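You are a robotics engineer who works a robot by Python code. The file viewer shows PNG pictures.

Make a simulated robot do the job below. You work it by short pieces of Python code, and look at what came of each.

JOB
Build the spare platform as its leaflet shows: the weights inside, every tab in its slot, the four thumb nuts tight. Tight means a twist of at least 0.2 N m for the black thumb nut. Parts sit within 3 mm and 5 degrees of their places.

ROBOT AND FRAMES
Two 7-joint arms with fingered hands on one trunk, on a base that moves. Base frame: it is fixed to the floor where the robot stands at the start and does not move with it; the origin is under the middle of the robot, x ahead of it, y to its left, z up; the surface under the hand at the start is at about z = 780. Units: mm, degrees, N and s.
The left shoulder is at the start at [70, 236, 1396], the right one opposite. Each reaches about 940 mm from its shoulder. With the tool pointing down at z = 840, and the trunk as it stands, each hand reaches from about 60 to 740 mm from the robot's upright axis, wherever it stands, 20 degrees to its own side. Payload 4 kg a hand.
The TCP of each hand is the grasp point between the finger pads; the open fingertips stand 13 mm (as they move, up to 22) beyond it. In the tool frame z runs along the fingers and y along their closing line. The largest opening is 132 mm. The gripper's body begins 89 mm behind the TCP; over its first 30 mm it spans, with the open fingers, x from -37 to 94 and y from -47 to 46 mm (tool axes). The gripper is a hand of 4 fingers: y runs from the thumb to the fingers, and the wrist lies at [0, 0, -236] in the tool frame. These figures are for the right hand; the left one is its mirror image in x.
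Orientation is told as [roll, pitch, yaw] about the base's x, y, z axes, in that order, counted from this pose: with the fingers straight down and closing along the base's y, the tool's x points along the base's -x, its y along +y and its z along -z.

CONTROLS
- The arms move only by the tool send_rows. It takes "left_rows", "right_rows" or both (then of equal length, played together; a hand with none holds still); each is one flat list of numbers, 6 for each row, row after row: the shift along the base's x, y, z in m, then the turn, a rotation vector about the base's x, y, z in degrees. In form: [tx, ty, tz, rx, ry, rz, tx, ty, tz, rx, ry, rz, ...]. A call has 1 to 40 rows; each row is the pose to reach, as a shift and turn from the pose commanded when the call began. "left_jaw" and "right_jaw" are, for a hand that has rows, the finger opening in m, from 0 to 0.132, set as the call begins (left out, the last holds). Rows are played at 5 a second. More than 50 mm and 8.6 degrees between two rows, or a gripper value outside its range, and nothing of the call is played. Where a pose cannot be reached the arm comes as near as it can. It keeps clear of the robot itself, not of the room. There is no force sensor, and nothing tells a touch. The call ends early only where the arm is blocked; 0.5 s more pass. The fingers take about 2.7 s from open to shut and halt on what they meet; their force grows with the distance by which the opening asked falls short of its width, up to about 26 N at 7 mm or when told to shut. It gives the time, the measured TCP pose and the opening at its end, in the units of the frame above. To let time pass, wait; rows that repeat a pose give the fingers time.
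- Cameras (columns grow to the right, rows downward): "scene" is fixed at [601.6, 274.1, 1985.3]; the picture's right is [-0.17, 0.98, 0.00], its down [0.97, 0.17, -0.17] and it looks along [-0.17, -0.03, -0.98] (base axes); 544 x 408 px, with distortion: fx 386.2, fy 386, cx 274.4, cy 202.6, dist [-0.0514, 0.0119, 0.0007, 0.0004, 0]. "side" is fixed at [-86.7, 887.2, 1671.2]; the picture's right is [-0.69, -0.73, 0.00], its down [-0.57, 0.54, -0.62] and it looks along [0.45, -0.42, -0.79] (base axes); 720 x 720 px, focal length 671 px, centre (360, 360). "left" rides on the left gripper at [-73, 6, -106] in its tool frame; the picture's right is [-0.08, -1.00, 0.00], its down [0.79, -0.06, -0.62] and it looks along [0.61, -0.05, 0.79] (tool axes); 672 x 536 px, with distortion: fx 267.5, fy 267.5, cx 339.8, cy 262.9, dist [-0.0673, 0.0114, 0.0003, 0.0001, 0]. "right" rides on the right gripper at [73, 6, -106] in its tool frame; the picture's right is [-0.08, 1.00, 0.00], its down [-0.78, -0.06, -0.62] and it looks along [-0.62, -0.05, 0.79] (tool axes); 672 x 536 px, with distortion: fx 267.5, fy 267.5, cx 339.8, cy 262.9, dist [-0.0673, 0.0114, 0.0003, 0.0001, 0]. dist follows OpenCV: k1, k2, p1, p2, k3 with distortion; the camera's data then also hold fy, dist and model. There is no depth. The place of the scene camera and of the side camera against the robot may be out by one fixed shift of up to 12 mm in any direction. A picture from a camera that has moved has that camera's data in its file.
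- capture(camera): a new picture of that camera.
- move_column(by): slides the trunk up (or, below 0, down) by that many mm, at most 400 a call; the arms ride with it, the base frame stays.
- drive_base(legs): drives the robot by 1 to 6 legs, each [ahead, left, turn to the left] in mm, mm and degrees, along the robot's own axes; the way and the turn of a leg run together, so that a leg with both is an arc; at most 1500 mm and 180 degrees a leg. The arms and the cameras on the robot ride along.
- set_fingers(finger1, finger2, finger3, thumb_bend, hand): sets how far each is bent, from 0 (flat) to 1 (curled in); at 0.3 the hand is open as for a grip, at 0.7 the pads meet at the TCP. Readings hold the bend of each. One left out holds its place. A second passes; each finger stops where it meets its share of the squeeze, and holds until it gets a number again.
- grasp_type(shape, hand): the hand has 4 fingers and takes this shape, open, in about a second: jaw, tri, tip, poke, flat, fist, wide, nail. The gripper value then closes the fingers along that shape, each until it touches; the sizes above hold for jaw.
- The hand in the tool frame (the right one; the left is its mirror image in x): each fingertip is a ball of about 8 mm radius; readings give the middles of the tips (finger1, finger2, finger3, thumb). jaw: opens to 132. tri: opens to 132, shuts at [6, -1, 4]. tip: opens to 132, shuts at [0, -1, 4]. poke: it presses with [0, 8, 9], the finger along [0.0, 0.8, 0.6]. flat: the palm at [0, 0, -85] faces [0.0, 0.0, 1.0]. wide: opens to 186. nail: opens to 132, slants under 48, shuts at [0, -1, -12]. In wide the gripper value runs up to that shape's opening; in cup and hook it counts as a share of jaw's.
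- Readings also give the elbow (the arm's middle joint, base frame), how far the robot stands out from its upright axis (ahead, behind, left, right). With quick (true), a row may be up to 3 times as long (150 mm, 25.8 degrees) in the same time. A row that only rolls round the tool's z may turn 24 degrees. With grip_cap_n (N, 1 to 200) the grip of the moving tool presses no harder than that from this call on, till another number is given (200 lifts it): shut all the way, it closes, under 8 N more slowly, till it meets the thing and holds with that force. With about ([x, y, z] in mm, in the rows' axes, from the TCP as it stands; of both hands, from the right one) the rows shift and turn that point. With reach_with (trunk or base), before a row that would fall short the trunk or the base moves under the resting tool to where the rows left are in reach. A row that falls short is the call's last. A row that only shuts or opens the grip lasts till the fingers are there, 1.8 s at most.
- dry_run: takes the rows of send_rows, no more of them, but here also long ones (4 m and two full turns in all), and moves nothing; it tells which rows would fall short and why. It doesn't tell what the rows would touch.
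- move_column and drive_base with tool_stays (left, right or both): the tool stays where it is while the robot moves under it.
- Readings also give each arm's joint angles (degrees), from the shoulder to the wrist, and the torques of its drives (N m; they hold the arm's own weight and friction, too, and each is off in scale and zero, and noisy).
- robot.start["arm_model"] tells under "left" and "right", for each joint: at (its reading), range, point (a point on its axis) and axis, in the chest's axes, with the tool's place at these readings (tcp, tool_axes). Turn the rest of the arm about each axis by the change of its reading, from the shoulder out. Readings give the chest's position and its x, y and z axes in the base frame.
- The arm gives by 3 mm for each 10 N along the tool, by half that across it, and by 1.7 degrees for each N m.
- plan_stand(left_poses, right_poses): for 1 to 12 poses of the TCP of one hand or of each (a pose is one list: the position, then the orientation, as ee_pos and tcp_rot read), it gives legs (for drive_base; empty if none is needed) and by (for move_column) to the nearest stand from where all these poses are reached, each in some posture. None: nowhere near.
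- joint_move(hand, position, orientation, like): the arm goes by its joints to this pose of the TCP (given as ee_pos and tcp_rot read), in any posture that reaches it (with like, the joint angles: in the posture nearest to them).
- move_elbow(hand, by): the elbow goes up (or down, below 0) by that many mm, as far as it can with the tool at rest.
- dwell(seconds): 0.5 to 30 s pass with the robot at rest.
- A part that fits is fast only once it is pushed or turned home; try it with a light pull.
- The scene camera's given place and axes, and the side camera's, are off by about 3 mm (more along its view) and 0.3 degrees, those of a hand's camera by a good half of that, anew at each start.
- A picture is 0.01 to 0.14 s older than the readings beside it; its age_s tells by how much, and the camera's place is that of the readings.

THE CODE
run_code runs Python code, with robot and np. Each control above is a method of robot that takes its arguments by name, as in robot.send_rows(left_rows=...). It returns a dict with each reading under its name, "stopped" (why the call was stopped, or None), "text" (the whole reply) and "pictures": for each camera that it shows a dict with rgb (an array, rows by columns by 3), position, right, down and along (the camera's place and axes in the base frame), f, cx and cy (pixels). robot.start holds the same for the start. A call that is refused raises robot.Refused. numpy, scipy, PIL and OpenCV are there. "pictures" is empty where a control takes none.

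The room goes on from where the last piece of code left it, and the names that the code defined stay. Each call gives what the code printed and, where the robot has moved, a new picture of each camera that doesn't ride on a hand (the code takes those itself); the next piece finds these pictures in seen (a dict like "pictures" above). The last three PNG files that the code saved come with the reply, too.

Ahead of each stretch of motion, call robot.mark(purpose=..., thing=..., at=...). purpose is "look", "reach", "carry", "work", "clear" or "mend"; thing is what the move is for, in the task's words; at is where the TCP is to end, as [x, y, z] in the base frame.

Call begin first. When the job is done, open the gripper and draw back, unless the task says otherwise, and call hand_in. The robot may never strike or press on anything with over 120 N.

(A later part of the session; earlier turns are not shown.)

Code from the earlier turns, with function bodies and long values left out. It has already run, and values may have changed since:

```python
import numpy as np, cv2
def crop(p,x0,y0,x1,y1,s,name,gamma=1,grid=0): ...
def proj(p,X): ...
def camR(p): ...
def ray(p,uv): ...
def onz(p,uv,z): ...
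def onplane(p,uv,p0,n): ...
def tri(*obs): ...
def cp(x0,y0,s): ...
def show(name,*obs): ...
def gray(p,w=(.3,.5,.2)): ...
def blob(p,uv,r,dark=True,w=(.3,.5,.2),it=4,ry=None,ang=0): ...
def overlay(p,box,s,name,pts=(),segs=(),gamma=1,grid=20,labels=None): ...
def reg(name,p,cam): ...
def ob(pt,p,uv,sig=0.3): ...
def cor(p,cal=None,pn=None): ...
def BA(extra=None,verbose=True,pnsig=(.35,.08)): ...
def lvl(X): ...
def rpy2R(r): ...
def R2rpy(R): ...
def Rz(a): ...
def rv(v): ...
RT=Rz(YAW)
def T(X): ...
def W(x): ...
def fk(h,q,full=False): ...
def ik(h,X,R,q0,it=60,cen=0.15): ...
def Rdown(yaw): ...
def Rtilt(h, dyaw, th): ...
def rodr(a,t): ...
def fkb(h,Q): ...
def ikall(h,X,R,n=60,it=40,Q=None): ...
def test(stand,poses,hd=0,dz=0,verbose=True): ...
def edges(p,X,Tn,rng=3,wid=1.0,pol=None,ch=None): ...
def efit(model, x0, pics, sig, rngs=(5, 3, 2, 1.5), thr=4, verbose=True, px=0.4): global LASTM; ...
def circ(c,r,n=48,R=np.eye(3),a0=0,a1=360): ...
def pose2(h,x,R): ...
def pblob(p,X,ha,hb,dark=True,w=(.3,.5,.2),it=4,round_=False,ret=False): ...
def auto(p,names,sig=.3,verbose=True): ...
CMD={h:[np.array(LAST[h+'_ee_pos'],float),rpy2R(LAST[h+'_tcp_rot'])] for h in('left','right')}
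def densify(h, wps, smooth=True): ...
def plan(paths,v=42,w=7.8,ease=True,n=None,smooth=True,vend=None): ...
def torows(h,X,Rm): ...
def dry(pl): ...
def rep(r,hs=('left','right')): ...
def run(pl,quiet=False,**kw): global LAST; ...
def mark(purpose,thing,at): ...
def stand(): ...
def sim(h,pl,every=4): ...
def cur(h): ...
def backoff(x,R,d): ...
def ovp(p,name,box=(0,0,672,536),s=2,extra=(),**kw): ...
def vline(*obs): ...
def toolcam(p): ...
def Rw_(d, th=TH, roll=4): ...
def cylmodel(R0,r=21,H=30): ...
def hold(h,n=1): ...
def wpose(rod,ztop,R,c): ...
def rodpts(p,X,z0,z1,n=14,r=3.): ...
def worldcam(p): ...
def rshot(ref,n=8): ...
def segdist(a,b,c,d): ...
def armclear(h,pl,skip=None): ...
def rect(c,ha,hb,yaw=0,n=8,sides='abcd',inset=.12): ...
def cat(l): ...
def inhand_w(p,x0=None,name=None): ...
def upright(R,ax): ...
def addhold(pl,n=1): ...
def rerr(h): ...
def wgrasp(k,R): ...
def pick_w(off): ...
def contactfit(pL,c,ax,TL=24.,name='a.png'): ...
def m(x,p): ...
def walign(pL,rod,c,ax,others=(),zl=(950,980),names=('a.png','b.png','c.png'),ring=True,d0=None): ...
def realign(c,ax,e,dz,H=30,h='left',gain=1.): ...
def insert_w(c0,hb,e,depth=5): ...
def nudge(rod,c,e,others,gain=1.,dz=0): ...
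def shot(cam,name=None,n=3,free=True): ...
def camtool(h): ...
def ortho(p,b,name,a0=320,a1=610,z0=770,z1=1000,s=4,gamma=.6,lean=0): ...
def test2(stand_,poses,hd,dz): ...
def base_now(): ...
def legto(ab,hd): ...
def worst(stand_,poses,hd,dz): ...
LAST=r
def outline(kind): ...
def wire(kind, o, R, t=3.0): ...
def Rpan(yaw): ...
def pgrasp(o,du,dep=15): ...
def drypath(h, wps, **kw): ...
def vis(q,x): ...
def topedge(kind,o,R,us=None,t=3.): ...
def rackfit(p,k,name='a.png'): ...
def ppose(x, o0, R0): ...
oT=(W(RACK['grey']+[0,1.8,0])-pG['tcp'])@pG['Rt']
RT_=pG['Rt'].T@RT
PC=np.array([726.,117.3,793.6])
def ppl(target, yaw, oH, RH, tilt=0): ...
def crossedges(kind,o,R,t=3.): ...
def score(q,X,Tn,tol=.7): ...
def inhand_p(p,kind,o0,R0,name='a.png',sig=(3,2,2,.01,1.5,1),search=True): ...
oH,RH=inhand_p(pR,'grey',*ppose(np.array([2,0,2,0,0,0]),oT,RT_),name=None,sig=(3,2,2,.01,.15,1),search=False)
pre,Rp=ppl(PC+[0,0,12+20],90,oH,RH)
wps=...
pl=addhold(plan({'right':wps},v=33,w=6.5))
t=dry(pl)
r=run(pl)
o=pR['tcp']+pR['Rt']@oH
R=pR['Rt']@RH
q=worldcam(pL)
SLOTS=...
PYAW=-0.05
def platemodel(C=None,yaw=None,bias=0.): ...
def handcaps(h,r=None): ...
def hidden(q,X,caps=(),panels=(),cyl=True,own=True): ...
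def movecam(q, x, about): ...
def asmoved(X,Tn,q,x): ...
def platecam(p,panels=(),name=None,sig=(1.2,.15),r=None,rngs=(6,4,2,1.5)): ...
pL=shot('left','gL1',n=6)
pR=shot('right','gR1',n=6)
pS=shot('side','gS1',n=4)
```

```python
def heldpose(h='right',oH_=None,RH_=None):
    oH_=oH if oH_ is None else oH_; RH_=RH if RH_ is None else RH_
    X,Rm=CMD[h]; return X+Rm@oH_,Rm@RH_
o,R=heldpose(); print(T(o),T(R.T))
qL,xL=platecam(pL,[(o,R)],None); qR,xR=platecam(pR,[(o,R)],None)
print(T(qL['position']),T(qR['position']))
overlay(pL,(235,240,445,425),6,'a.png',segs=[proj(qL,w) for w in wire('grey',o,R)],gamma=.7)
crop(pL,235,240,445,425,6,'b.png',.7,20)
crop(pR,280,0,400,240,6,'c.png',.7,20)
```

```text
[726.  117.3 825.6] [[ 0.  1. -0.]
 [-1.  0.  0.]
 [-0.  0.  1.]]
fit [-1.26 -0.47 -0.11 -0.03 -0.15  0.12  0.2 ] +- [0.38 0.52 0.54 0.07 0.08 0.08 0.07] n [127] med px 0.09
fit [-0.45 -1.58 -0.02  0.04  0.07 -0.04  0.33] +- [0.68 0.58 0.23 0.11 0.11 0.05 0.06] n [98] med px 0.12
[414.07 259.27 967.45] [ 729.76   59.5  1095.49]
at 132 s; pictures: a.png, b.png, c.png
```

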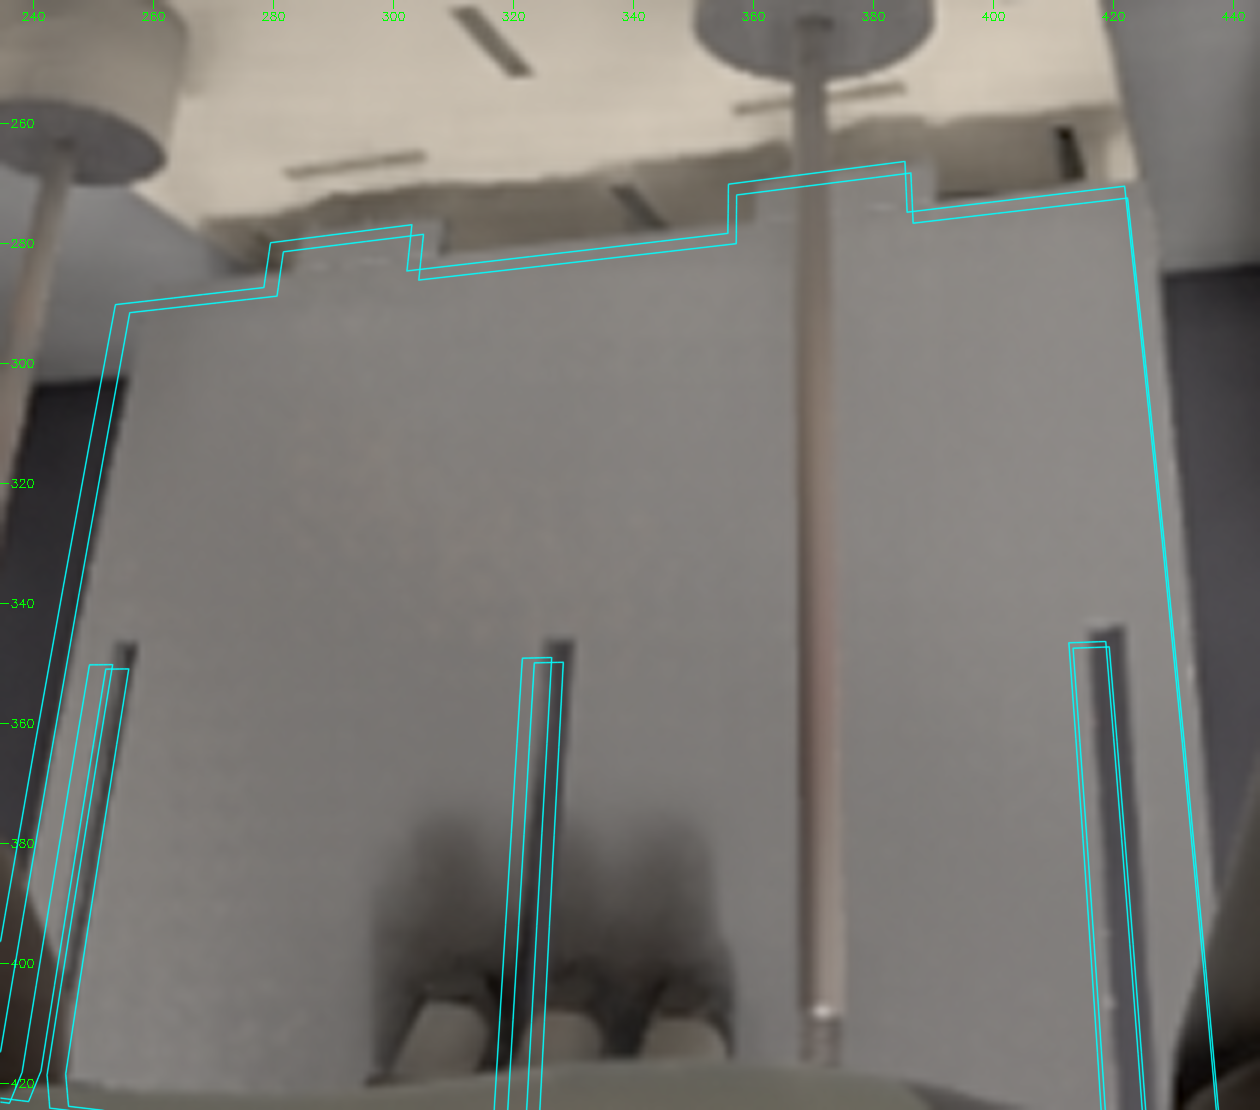

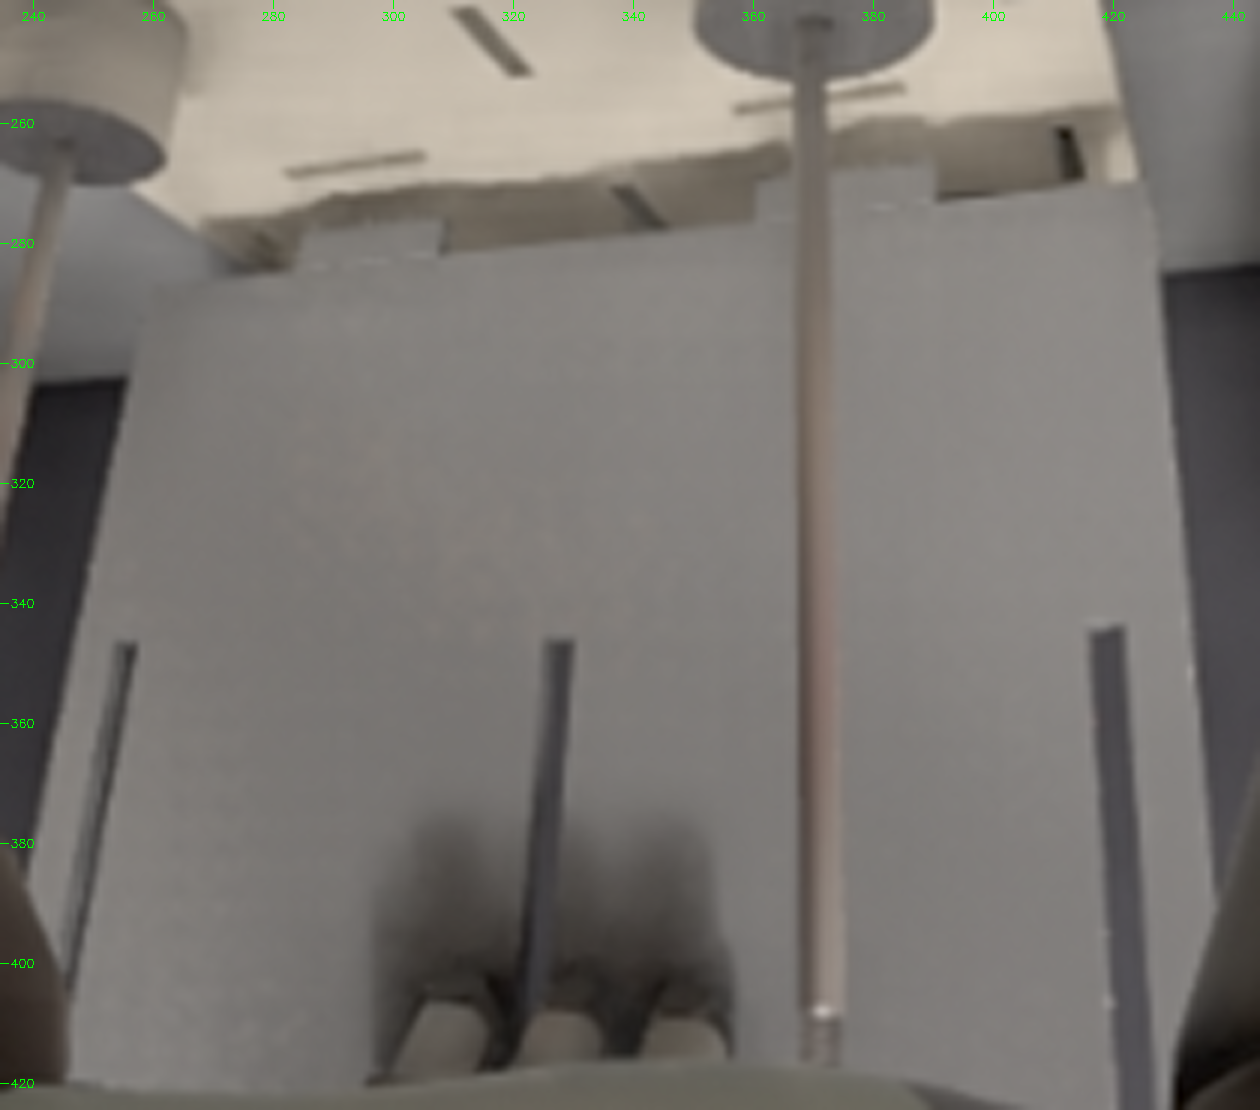

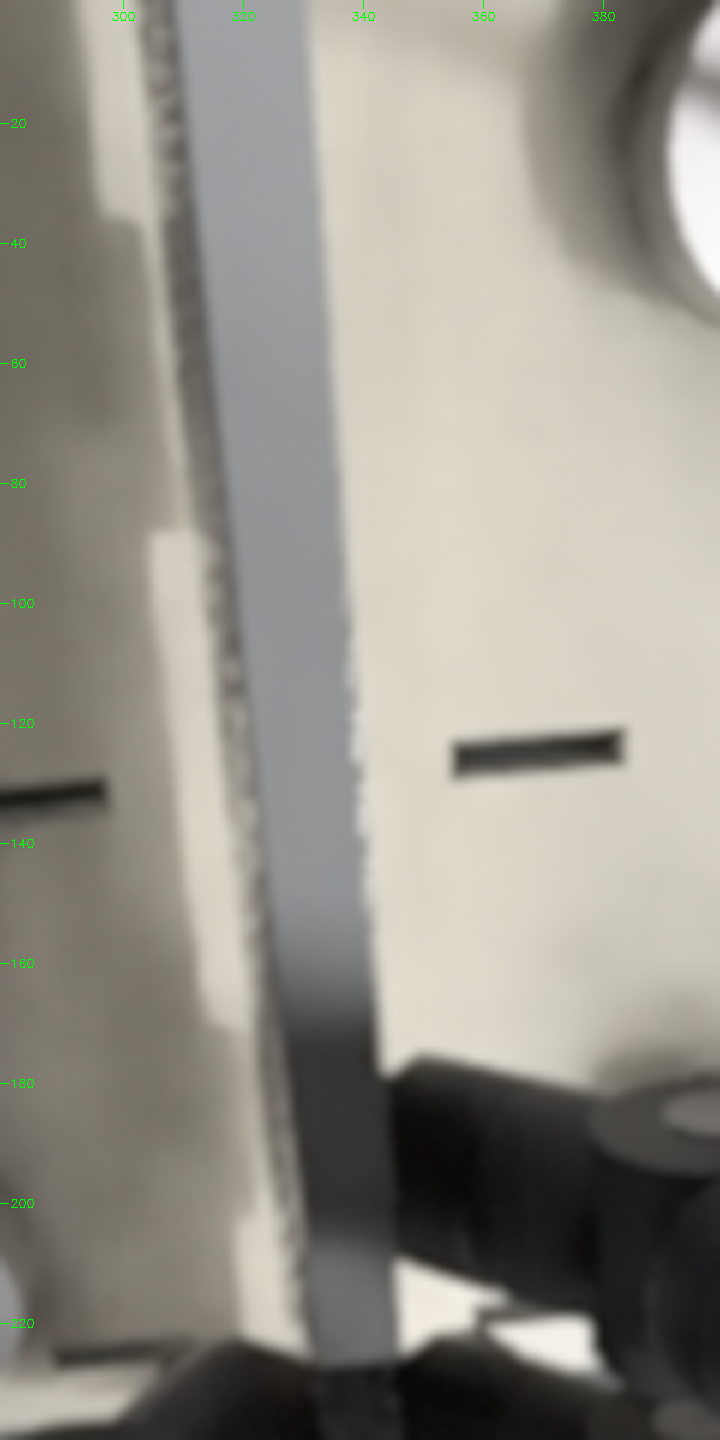

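```python
def silp(kind,step=6,inset=2.5):
    P=outline(kind); pts=[];tn=[];nm=[]
    for i in range(len(P)-1):
        d=P[i+1]-P[i]; L=np.linalg.norm(d); d=d/L
        if L<5: continue
        k=max(1,int(round((L-2*inset)/step))+1); s=np.linspace(inset,L-inset,k) if k>1 else np.array([L/2])
        for t in s: pts.append(P[i]+d*t); tn.append(d); nm.append([d[1],-d[0]])
    return np.array(pts),np.array(tn),np.array(nm)
def sil(kind,o,R,q,sel=None,bias=0.,t=3.,step=4):
    P,D,N=silp(kind,step); c=(q['position']-o)@R; s=np.sign(c[1])
    vis=((c[[0,2]]-P)*N).sum(1)>0; y=np.where(vis,-s*t,s*t); P=P+bias*N
    X=o+np.c_[P[:,0],y,P[:,1]]@R.T; Tn=np.c_[D[:,0],0*y,D[:,1]]@R.T
    return (X,Tn) if sel is None else (X[sel],Tn[sel])
def bpose(x,o0,R0): # shift (u,n,v) of the shoulder middle, turn about u,n,v
    return o0+R0@x[:3],R0@rv(x[3:6])
caps=handcaps('left')+handcaps('right')
P_,D_,N_=silp('grey',4)
X,Tn=sil('grey',o,R,qL); selL=~hidden(qL,X,caps)&(P_[:,1]<165)
def m(x,q):
    o_,R_=bpose(x,o,R)
    if q['cam']=='left': return sil('grey',o_,R_,q,selL,x[6])
    us=np.r_[np.linspace(-68,-22,12),np.linspace(30,100,12)]
    return topedge('grey',o_,R_,us,t=3.05)
x=efit(m,[4,0,-3,0,0,0,0],[qL,qR],[3,3,3,1.5,1.5,1,.3],rngs=(3,2,1.5,1.5),thr=2)
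o2,R2=bpose(x,o,R); print(T(o2),T(R2.T),T(o2+R2@[0,0,180]))
overlay(pL,(235,240,445,425),6,'a.png',pts=proj(qL,m(x,qL)[0]),gamma=.7)
overlay(pR,(280,0,400,400),3,'b.png',pts=proj(qR,m(x,qR)[0]),segs=[proj(qR,w[(w-qR['position'])@qR['along']>30]) for w in wire('grey',o2,R2)],gamma=.7)
```

```text
fit [ 4.36 -6.32 -5.37 -1.73 -0.77  0.03 -0.12] +- [0.14 0.42 0.18 0.14 0.07 0.05 0.06] n [179, 46] med px 0.12
[732.32 121.66 820.23] [[-0.    1.    0.01]
 [-1.   -0.   -0.03]
 [-0.03 -0.01  1.  ]] [ 726.9   119.23 1000.13]
at 132 s; pictures: a.png, b.png
```

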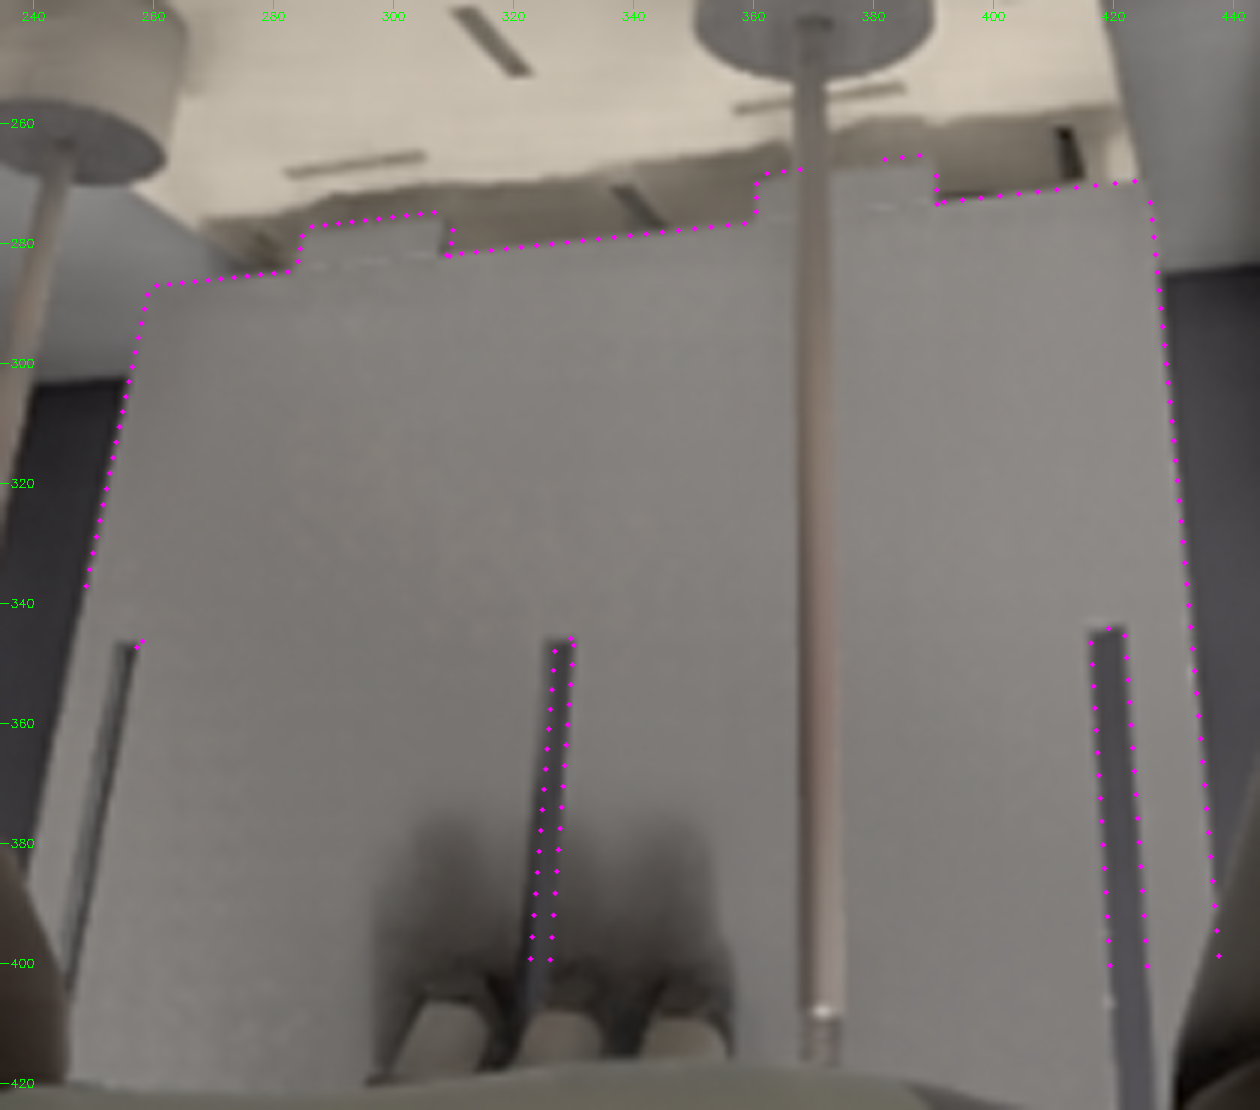

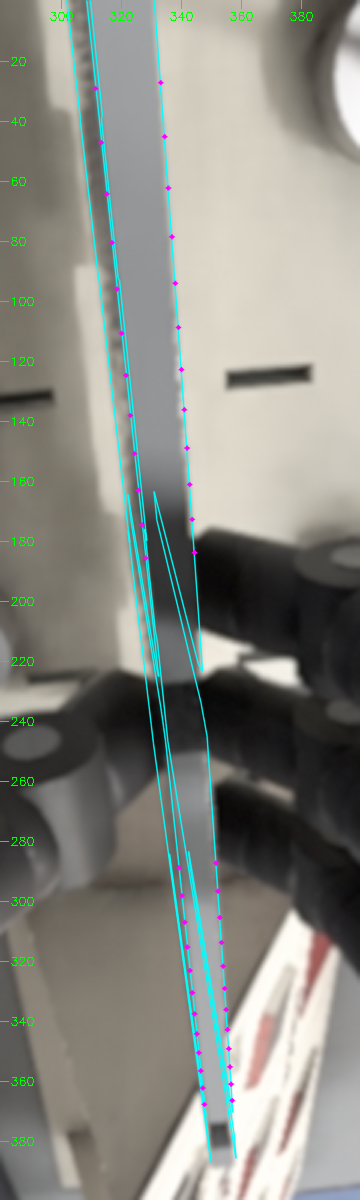

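```python
def sil2(kind,o,R,q,sel=None,bias=0.,t=3.,step=4):
    # edges of the face that looks at the camera
    P,D,N=silp(kind,step); c=(q['position']-o)@R; s=np.sign(c[1]); P=P+bias*N
    X=o+np.c_[P[:,0],np.full(len(P),s*t),P[:,1]]@R.T; Tn=np.c_[D[:,0],0*D[:,0],D[:,1]]@R.T
    return (X,Tn) if sel is None else (X[sel],Tn[sel])
def pfit(kind,o,R,qL,qR,x0=None,panels=(),sliver=True,names=('a.png','b.png'),rngs=(3,2,1.5,1.5),sig=(3,3,3,1.5,1.5,1,.3),vmax=165,us=None):
    caps=handcaps('left')+handcaps('right'); P,D,N=silp(kind,4); zt=PC[2]
    X,Tn=sil2(kind,o,R,qL); c=(qL['position']-o)@R; vis=((c[[0,2]]-P)*N).sum(1)>0
    selL=~hidden(qL,X,caps,panels)&(P[:,1]<vmax)&(X[:,2]>zt+1.5)&(~vis|(np.abs(P[:,0])<120))
    X,Tn=sil2(kind,o,R,qR); selR=(P[:,1]<=0)&(np.abs(D[:,0])>.9)&(P[:,0]<45)&(proj(qR,X)[:,1]>4)&(X[:,2]>zt-.5)
    us=np.r_[np.linspace(-68,-22,12),np.linspace(30,100,12)] if us is None else us
    def m(x,q):
        o_,R_=bpose(x,o,R)
        if q is qL: return sil2(kind,o_,R_,q,selL,x[6])
        l=[topedge(kind,o_,R_,us,t=3.05)]
        if sliver: l.append(sil2(kind,o_,R_,q,selR))
        return cat(l)
    x=efit(m,np.zeros(7) if x0 is None else x0,[qL,qR],sig,rngs=rngs,thr=2)
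    o2,R2=bpose(x,o,R)
    if names:
        uv=proj(qL,m(x,qL)[0]); lo=np.clip(uv.min(0)-20,0,None).astype(int); hi=np.minimum(uv.max(0)+15,[672,536]).astype(int)
        overlay(qL,(*lo,*hi),int(min(8,1400/(hi-lo).max())),names[0],pts=uv,gamma=.7)
        overlay(qR,(270,0,390,240),6,names[1],pts=proj(qR,m(x,qR)[0]),gamma=.7)
    return o2,R2
def tabrep(kind,o,R,tgt):
    us=(-60,60) if kind in('black','grey') else (-45,45); Rp_=RT@Rz(PYAW)
    for u in us: print(' tab',u,np.round((o+R@[u,0,-12]-W(PC))@Rp_,2))
    v=R[:,2]@Rp_; uu=R[:,0]@Rp_; print(' up lean (a,b) deg',np.round(np.degrees(v[:2]),2),'yaw',round(np.degrees(np.arctan2(uu[1],uu[0])),2))
o3,R3=pfit('grey',o2,R2,qL,qR); tabrep('grey',o3,R3,None)
```

```text
fit [0.23 0.27 0.44 0.1  0.01 0.06 0.12] +- [0.15 0.08 0.14 0.03 0.07 0.04 0.06] n [163, 82] med px 0.13
 tab -60 [  6.53 -55.24  14.27]
 tab 60 [ 6.22 64.75 15.87]
 up lean (a,b) deg [-1.62 -0.76] yaw 90.15
at 132 s; pictures: a.png, b.png
```

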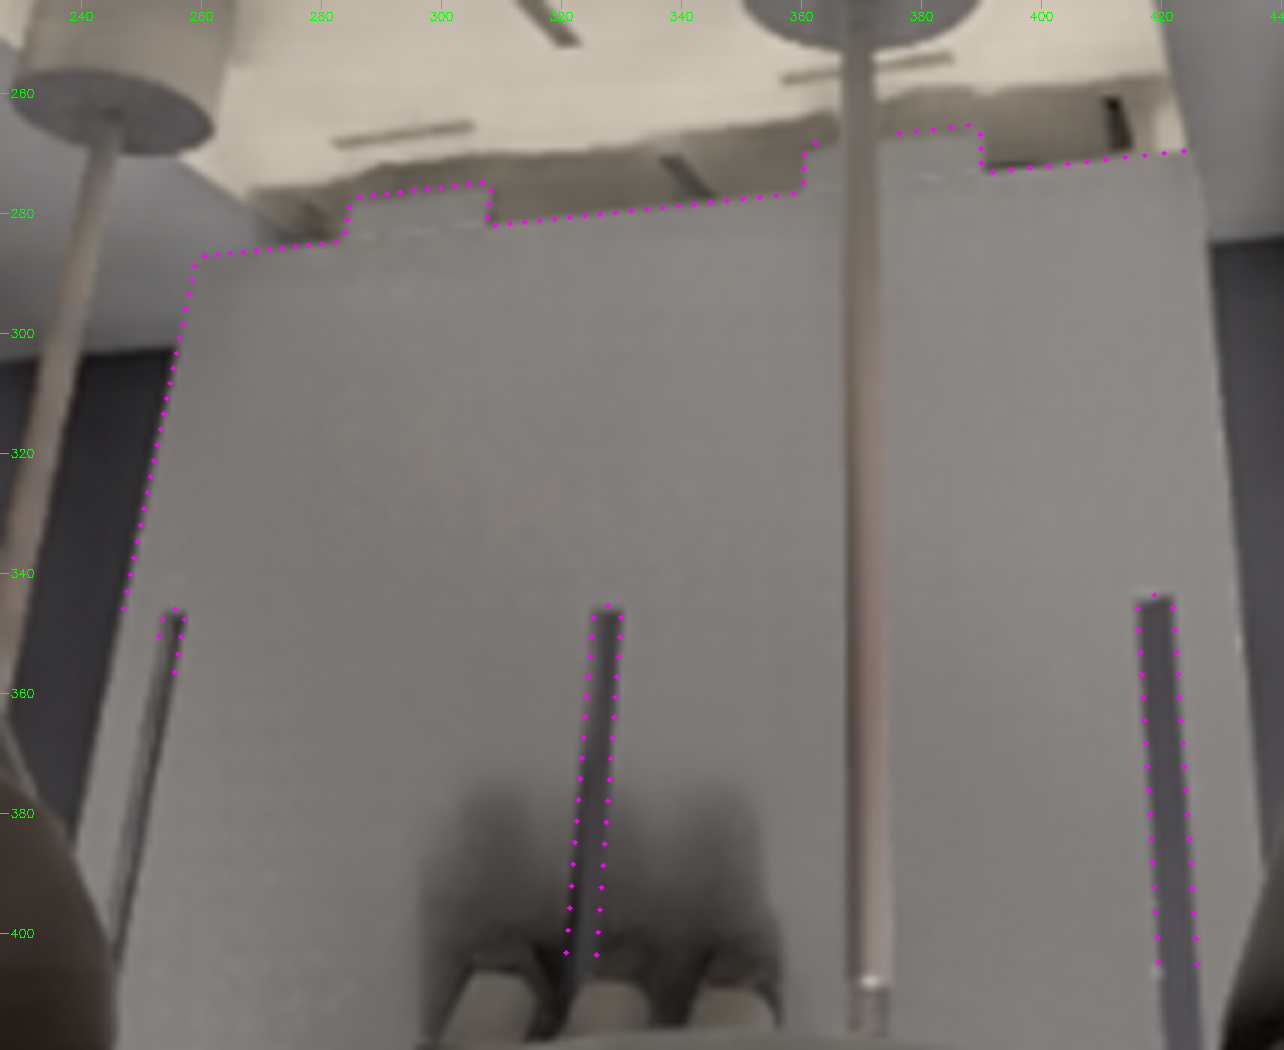

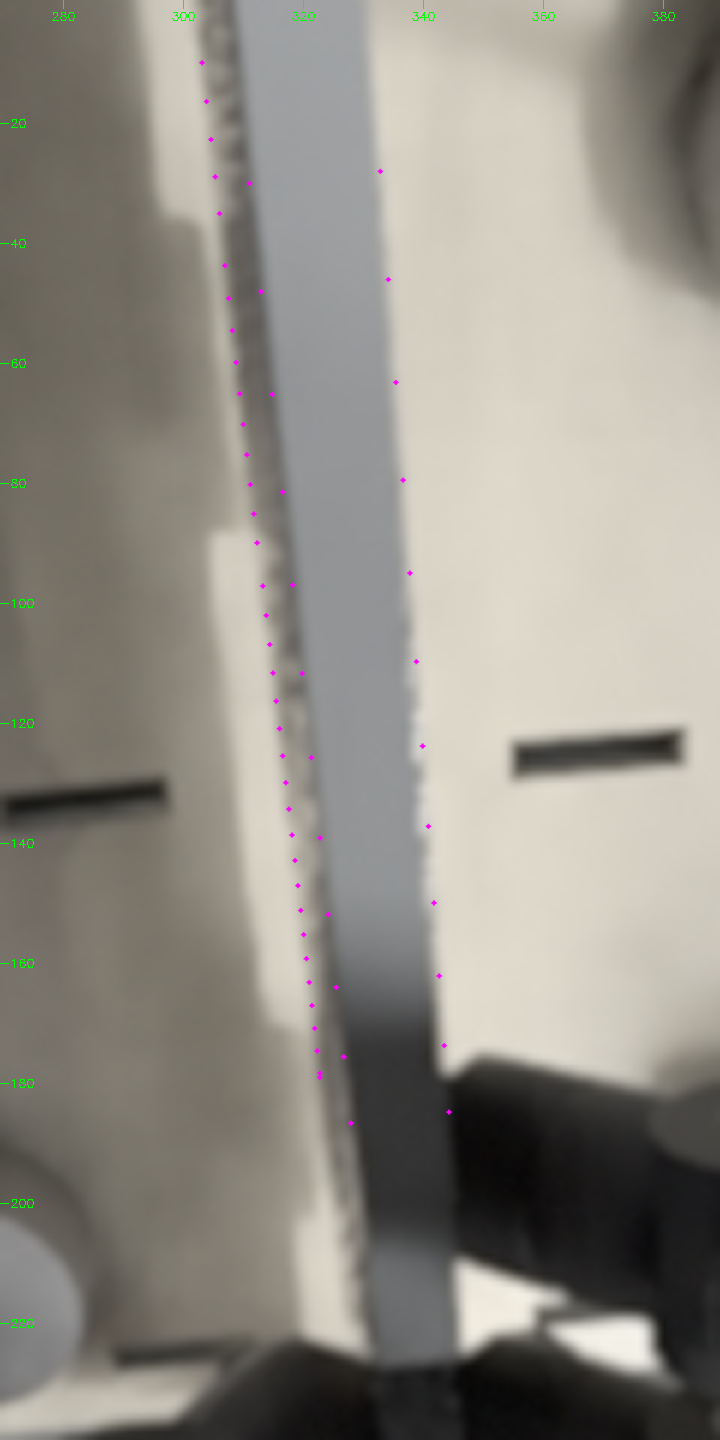

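```python
def ptarget(a,b,hgt,lean=(0,0),yaw=90):
    Rp_=RT@Rz(PYAW); Rn=Rp_@rv([-lean[1],lean[0],0])@Rz(yaw)
    return W(PC)+Rp_@[a,b,hgt]+12*Rn[:,2],Rn
def pmove(o,R,on,Rn,h='right',X=None,Rm=None):
    if X is None: X,Rm=CMD[h]
    dR=Rn@R.T; return T(on+dR@(X-o)),dR@Rm
on,Rn=ptarget(1.2,0,2.5,(-2.2,0)); tabrep('grey',on,Rn,None)
tg=pmove(o3,R3,on,Rn); print(tg[0],cur('right'))
mark('carry','grey panel',tg[0])
pl=addhold(plan({'right':[tg]},n=4),1)
r=run(pl)
def look2(kind,o,R,panels=(),n=6,**kw):
    global pL,pR,qL,qR
    pL=shot('left',None,n); pR=shot('right',None,n)
    qL,xL=platecam(pL,[(o,R)]+list(panels)); qR,xR=platecam(pR,[(o,R)]+list(panels))
    o2,R2=pfit(kind,o,R,qL,qR,panels=panels,**kw); tabrep(kind,o2,R2,None); return o2,R2
o4,R4=look2('grey',on,Rn)
```

```text
tab -60 [  1.2 -60.    2.5]
 tab 60 [ 1.2 60.   2.5]
 up lean (a,b) deg [-2.2 -0. ] yaw 90.0
[719.43 127.18 978.62] [726.42 129.49 991.37]
right t 132.6 at [720.02 129.19 978.5 ] err [ 0.58  2.01 -0.12] [ 0.25  0.24 -0.19] w 1.8
    q [88.9, 39.0, -122.9, 68.5, -60.7, 13.3, -38.8] tau [22.08, 0.97, 6.47, -0.41, -0.27, 0.17, -0.04] elb [ 525.   -4. 1436.]
fit [-1.04 -0.18  0.06 -0.05 -0.09  0.07  0.22] +- [0.41 0.51 0.55 0.08 0.1  0.08 0.07] n [96] med px 0.06
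fit [-0.89 -1.14 -0.35  0.03  0.07 -0.    0.26] +- [0.73 0.53 0.19 0.1  0.12 0.05 0.05] n [97] med px 0.11
fit [ 2.13 -0.29  0.99 -0.17 -0.43  0.1   0.12] +- [0.17 0.08 0.15 0.03 0.07 0.04 0.06] n [169, 83] med px 0.12
 tab -60 [  1.61 -57.77   3.06]
 tab 60 [ 1.36 62.22  3.95]
 up lean (a,b) deg [-2.37 -0.43] yaw 90.12
at 133 s; pictures: scene, side, a.png, b.png
```

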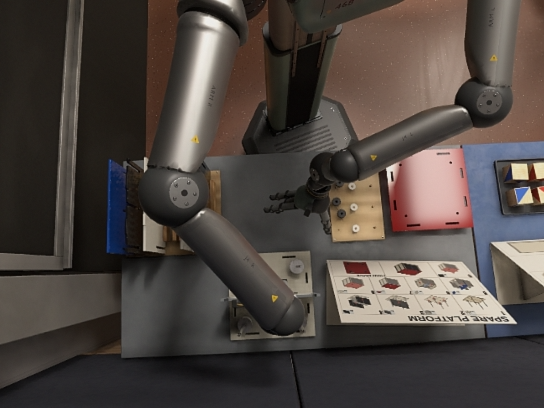

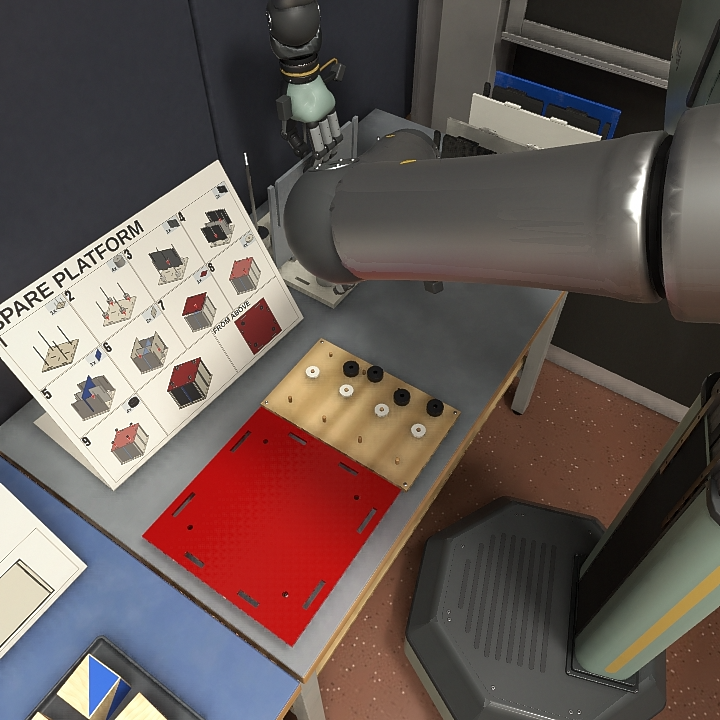

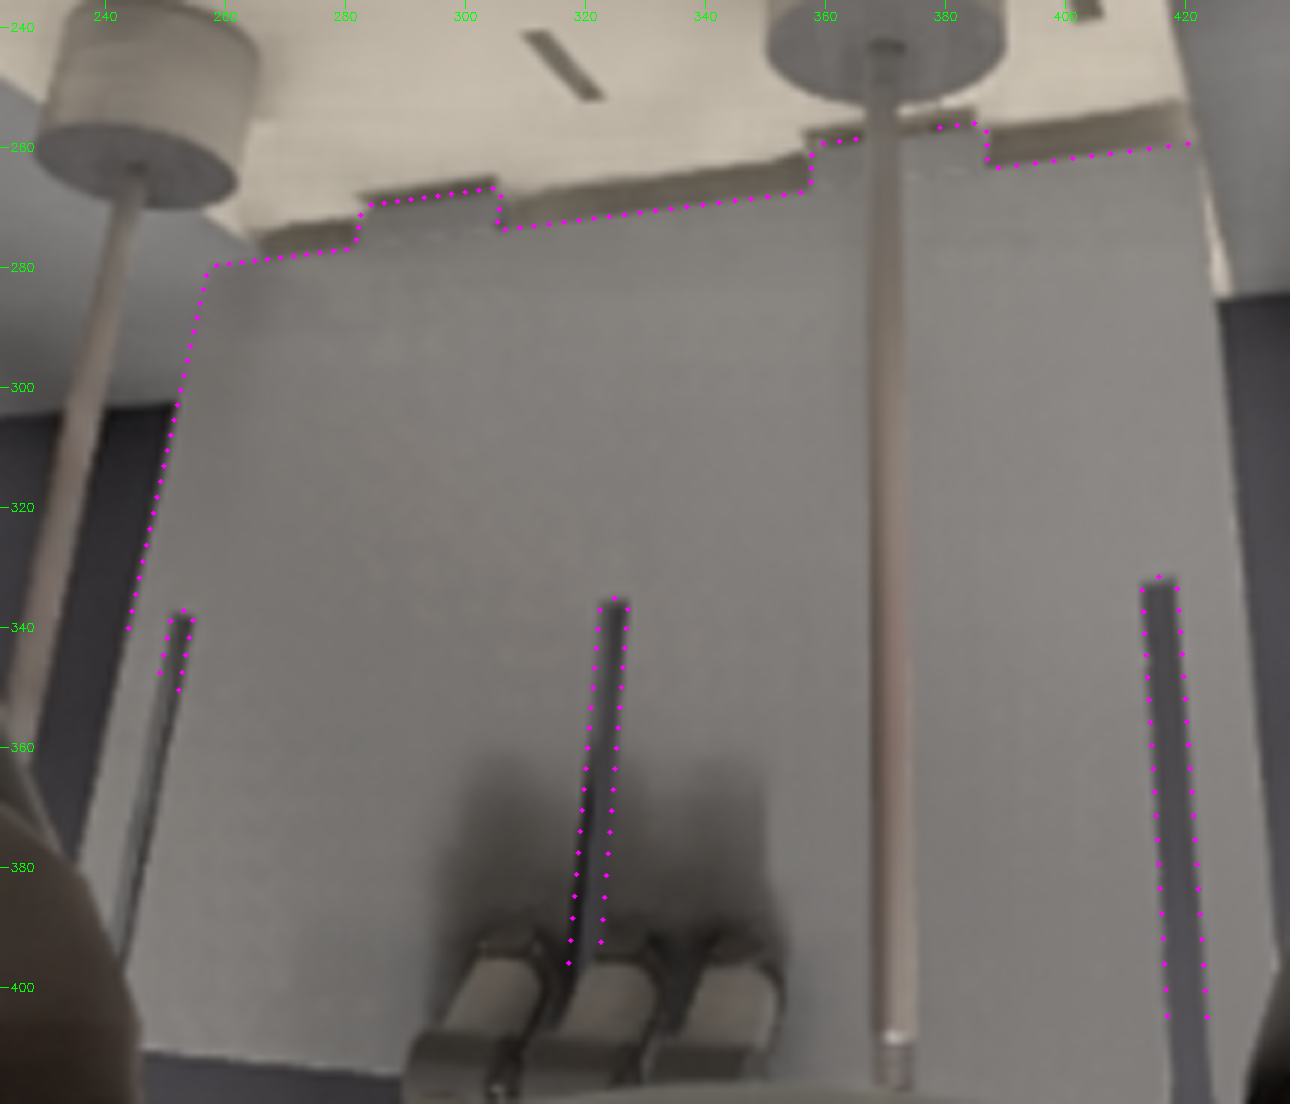

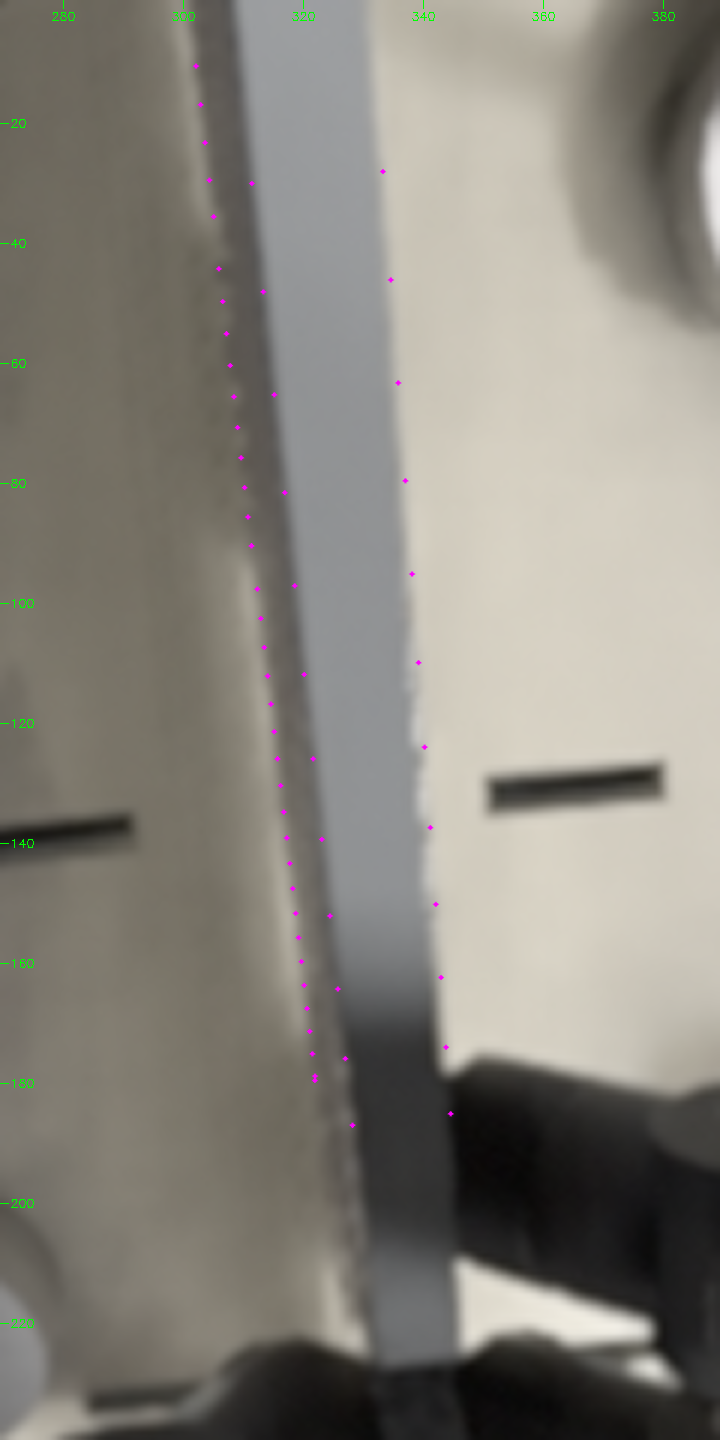

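```python
def nudge(h,d,rot=(0,0,0),about=None,n=3,hold_=1,quiet=False,**kw):
    X,Rm=CMD[h]; dR=rv(W(rot)); c=X if about is None else about
    tg=(T(c+dR@(X-c))+np.asarray(d,float),dR@Rm)
    pl=plan({h:[tg]},n=n,ease=False)
    return run(addhold(pl,hold_) if hold_ else pl,quiet=quiet,**kw)
r=nudge('right',[-.3,-2.0,-2.2],n=2)
o5,R5=look2('grey',o4+W([-.3,-2,-2.2]),R4)
```

```text
right t 133.3 at [719.51 125.62 976.2 ] err [ 0.38  0.43 -0.22] [ 0.25  0.24 -0.19] w 1.8
    q [88.6, 39.1, -123.0, 68.3, -60.3, 13.2, -39.1] tau [22.3, 2.23, 6.11, -0.22, -0.28, 0.01, 0.0] elb [ 526.   -7. 1434.]
fit [-1.21 -0.4  -0.07 -0.04 -0.14  0.11  0.23] +- [0.43 0.52 0.58 0.08 0.11 0.08 0.07] n [96] med px 0.09
fit [-0.59  0.51 -0.68  0.01  0.06  0.01  0.25] +- [0.67 0.53 0.2  0.1  0.11 0.05 0.05] n [88] med px 0.1
fit [-0.73 -0.5  -1.44 -0.19  0.2   0.06  0.11] +- [0.17 0.12 0.16 0.04 0.08 0.03 0.06] n [160, 83] med px 0.1
 tab -60 [  1.97 -60.54  -0.36]
 tab 60 [ 1.62 59.46  0.12]
 up lean (a,b) deg [-2.56 -0.23] yaw 90.17
at 133 s; pictures: scene, side, a.png, b.png
```

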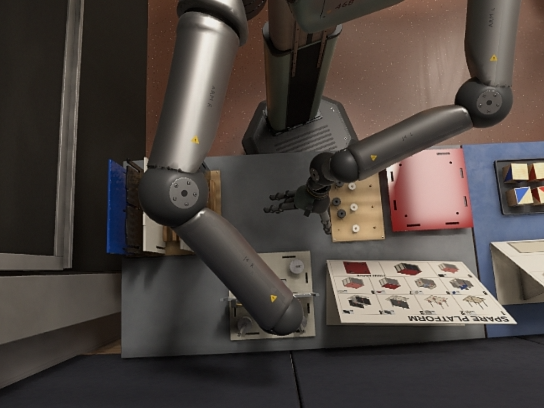

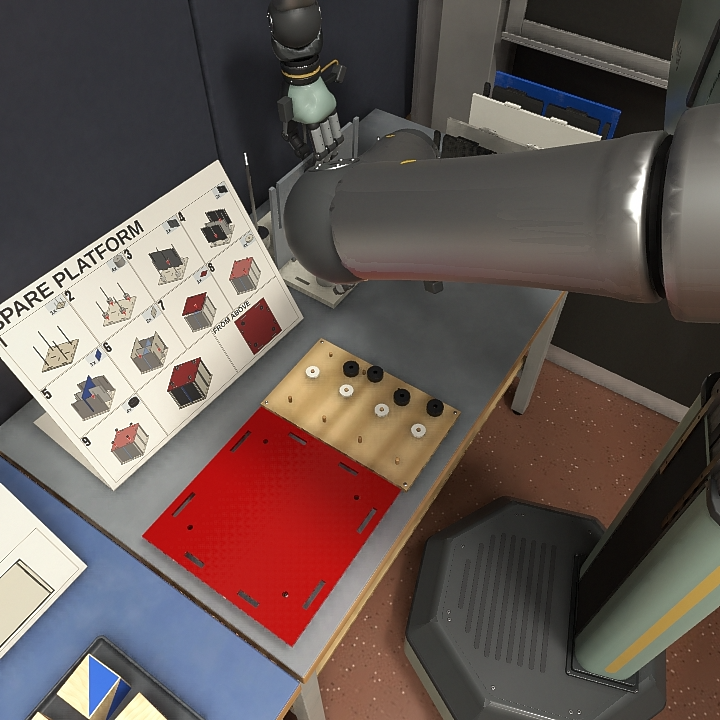

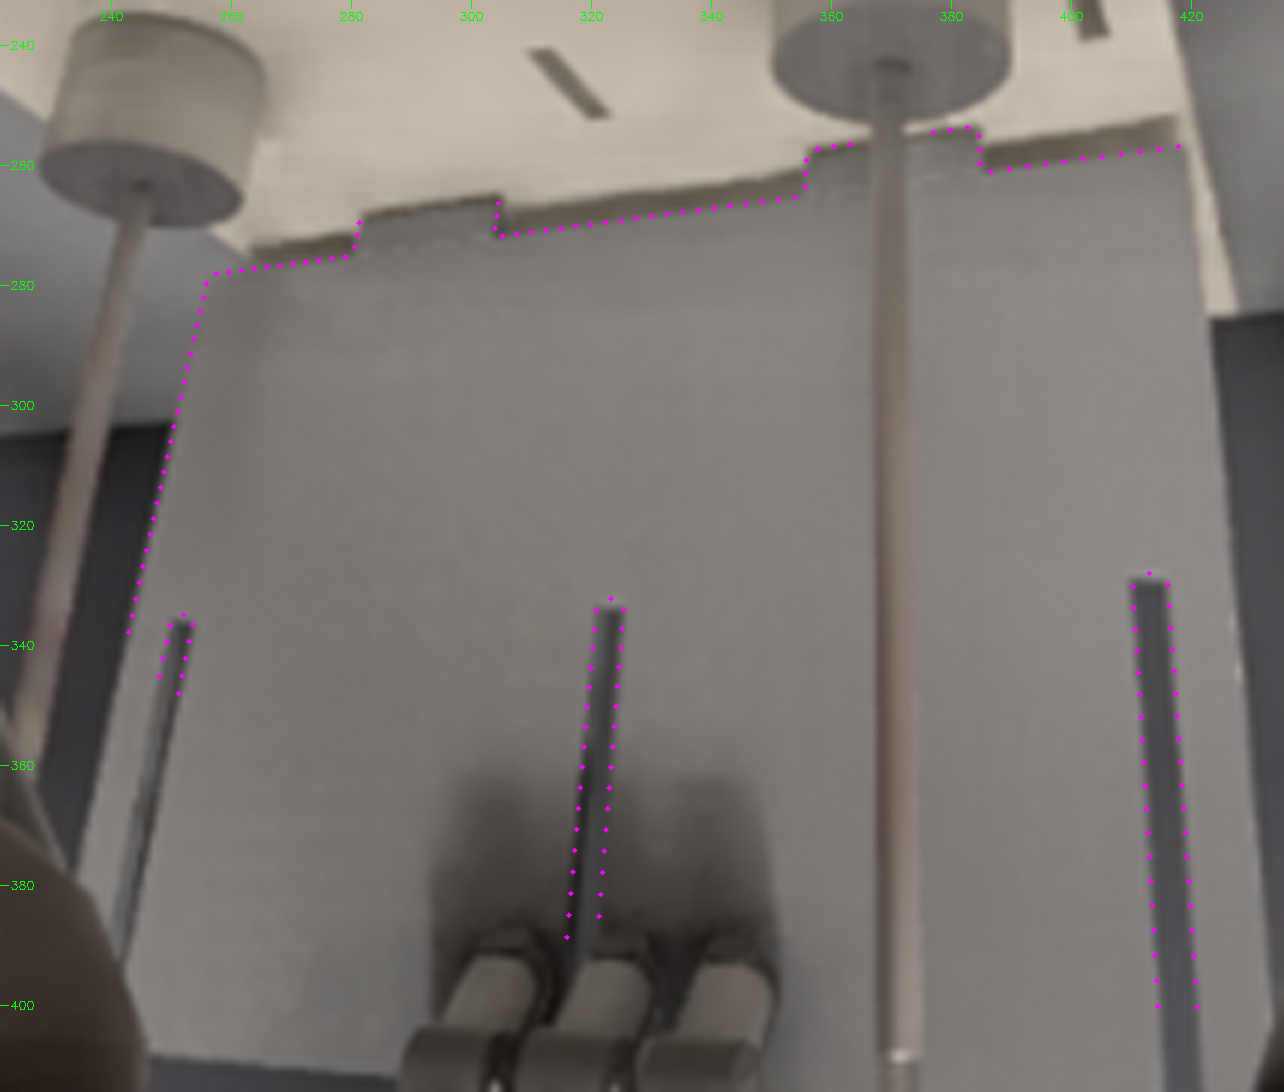

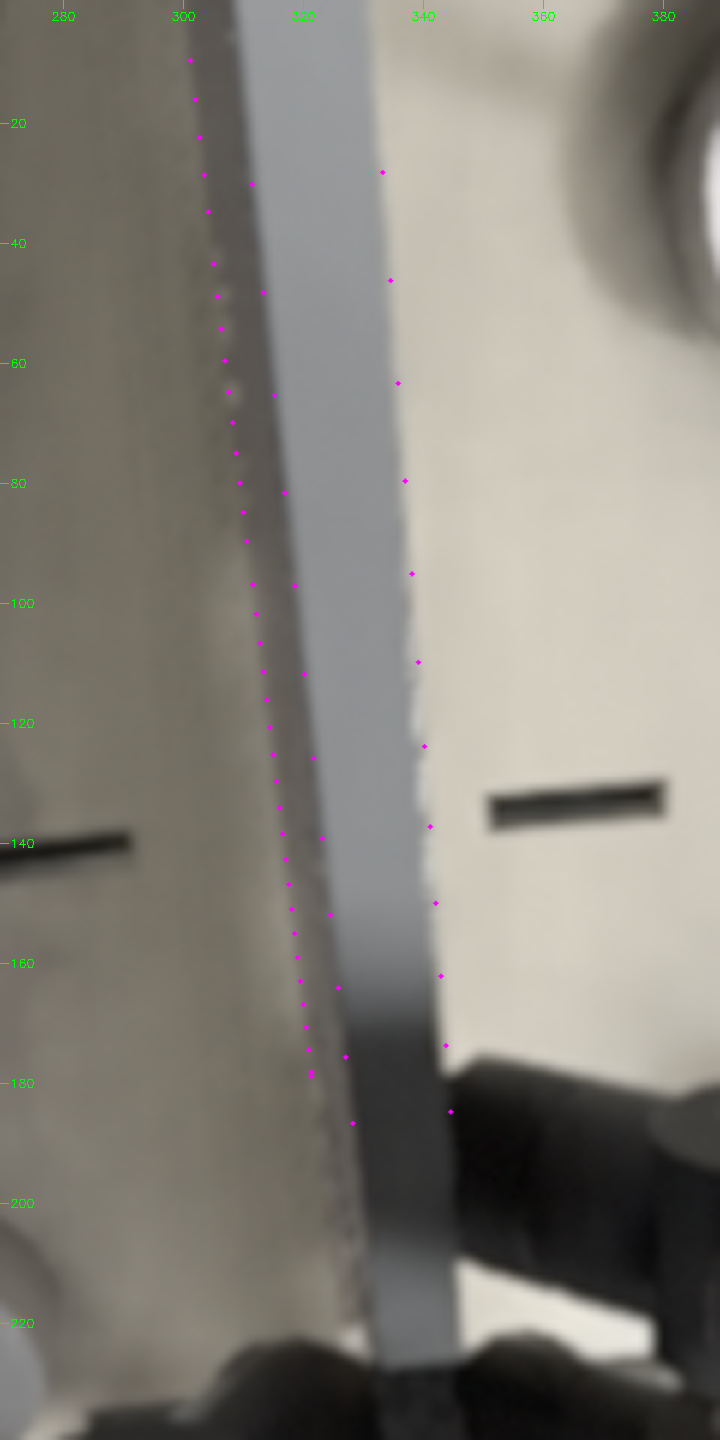

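```python
mark('work','grey panel',cur('right')+[-2,0,-4])
c0=cur('right'); Rm=CMD['right'][1]
X=np.array([W(c0+d) for d in([-.6,.25,-.7],[-1.4,.3,-1.1],[-2.2,.3,-1.5],[-2.6,.3,-2.3],[-2.6,.3,-3.2],[-2.6,.3,-3.2])])
r=run({'right':(X,np.array([Rm]*len(X)))})
o6,R6=look2('grey',o5+W([-1.8,.3,-2]),R5)
```

```text
right t 134.6 at [717.65 127.37 975.4 ] err [1.12 1.89 2.18] [ 0.45  0.14 -0.18] w 1.8
    q [88.4, 39.3, -122.8, 68.9, -60.2, 12.8, -38.8] tau [19.42, 2.55, 5.66, -0.72, -0.08, 0.03, -0.09] elb [ 529.   -9. 1433.]
fit [-1.01 -0.46  0.06 -0.02 -0.07  0.06  0.22] +- [0.45 0.49 0.6  0.08 0.12 0.07 0.07] n [89] med px 0.08
fit [-0.69 -0.59 -0.51 -0.08  0.05  0.01  0.25] +- [0.68 0.55 0.19 0.11 0.11 0.05 0.05] n [91] med px 0.11
fit [-0.26 -1.24 -5.41 -0.81  0.15  0.1   0.09] +- [0.18 0.14 0.16 0.05 0.08 0.04 0.06] n [139, 72] med px 0.14
 tab -60 [  1.91 -60.5   -7.53]
 tab 60 [ 1.37 59.5  -7.38]
 up lean (a,b) deg [-3.36 -0.09] yaw 90.26
at 135 s; pictures: scene, side, a.png, b.png
```

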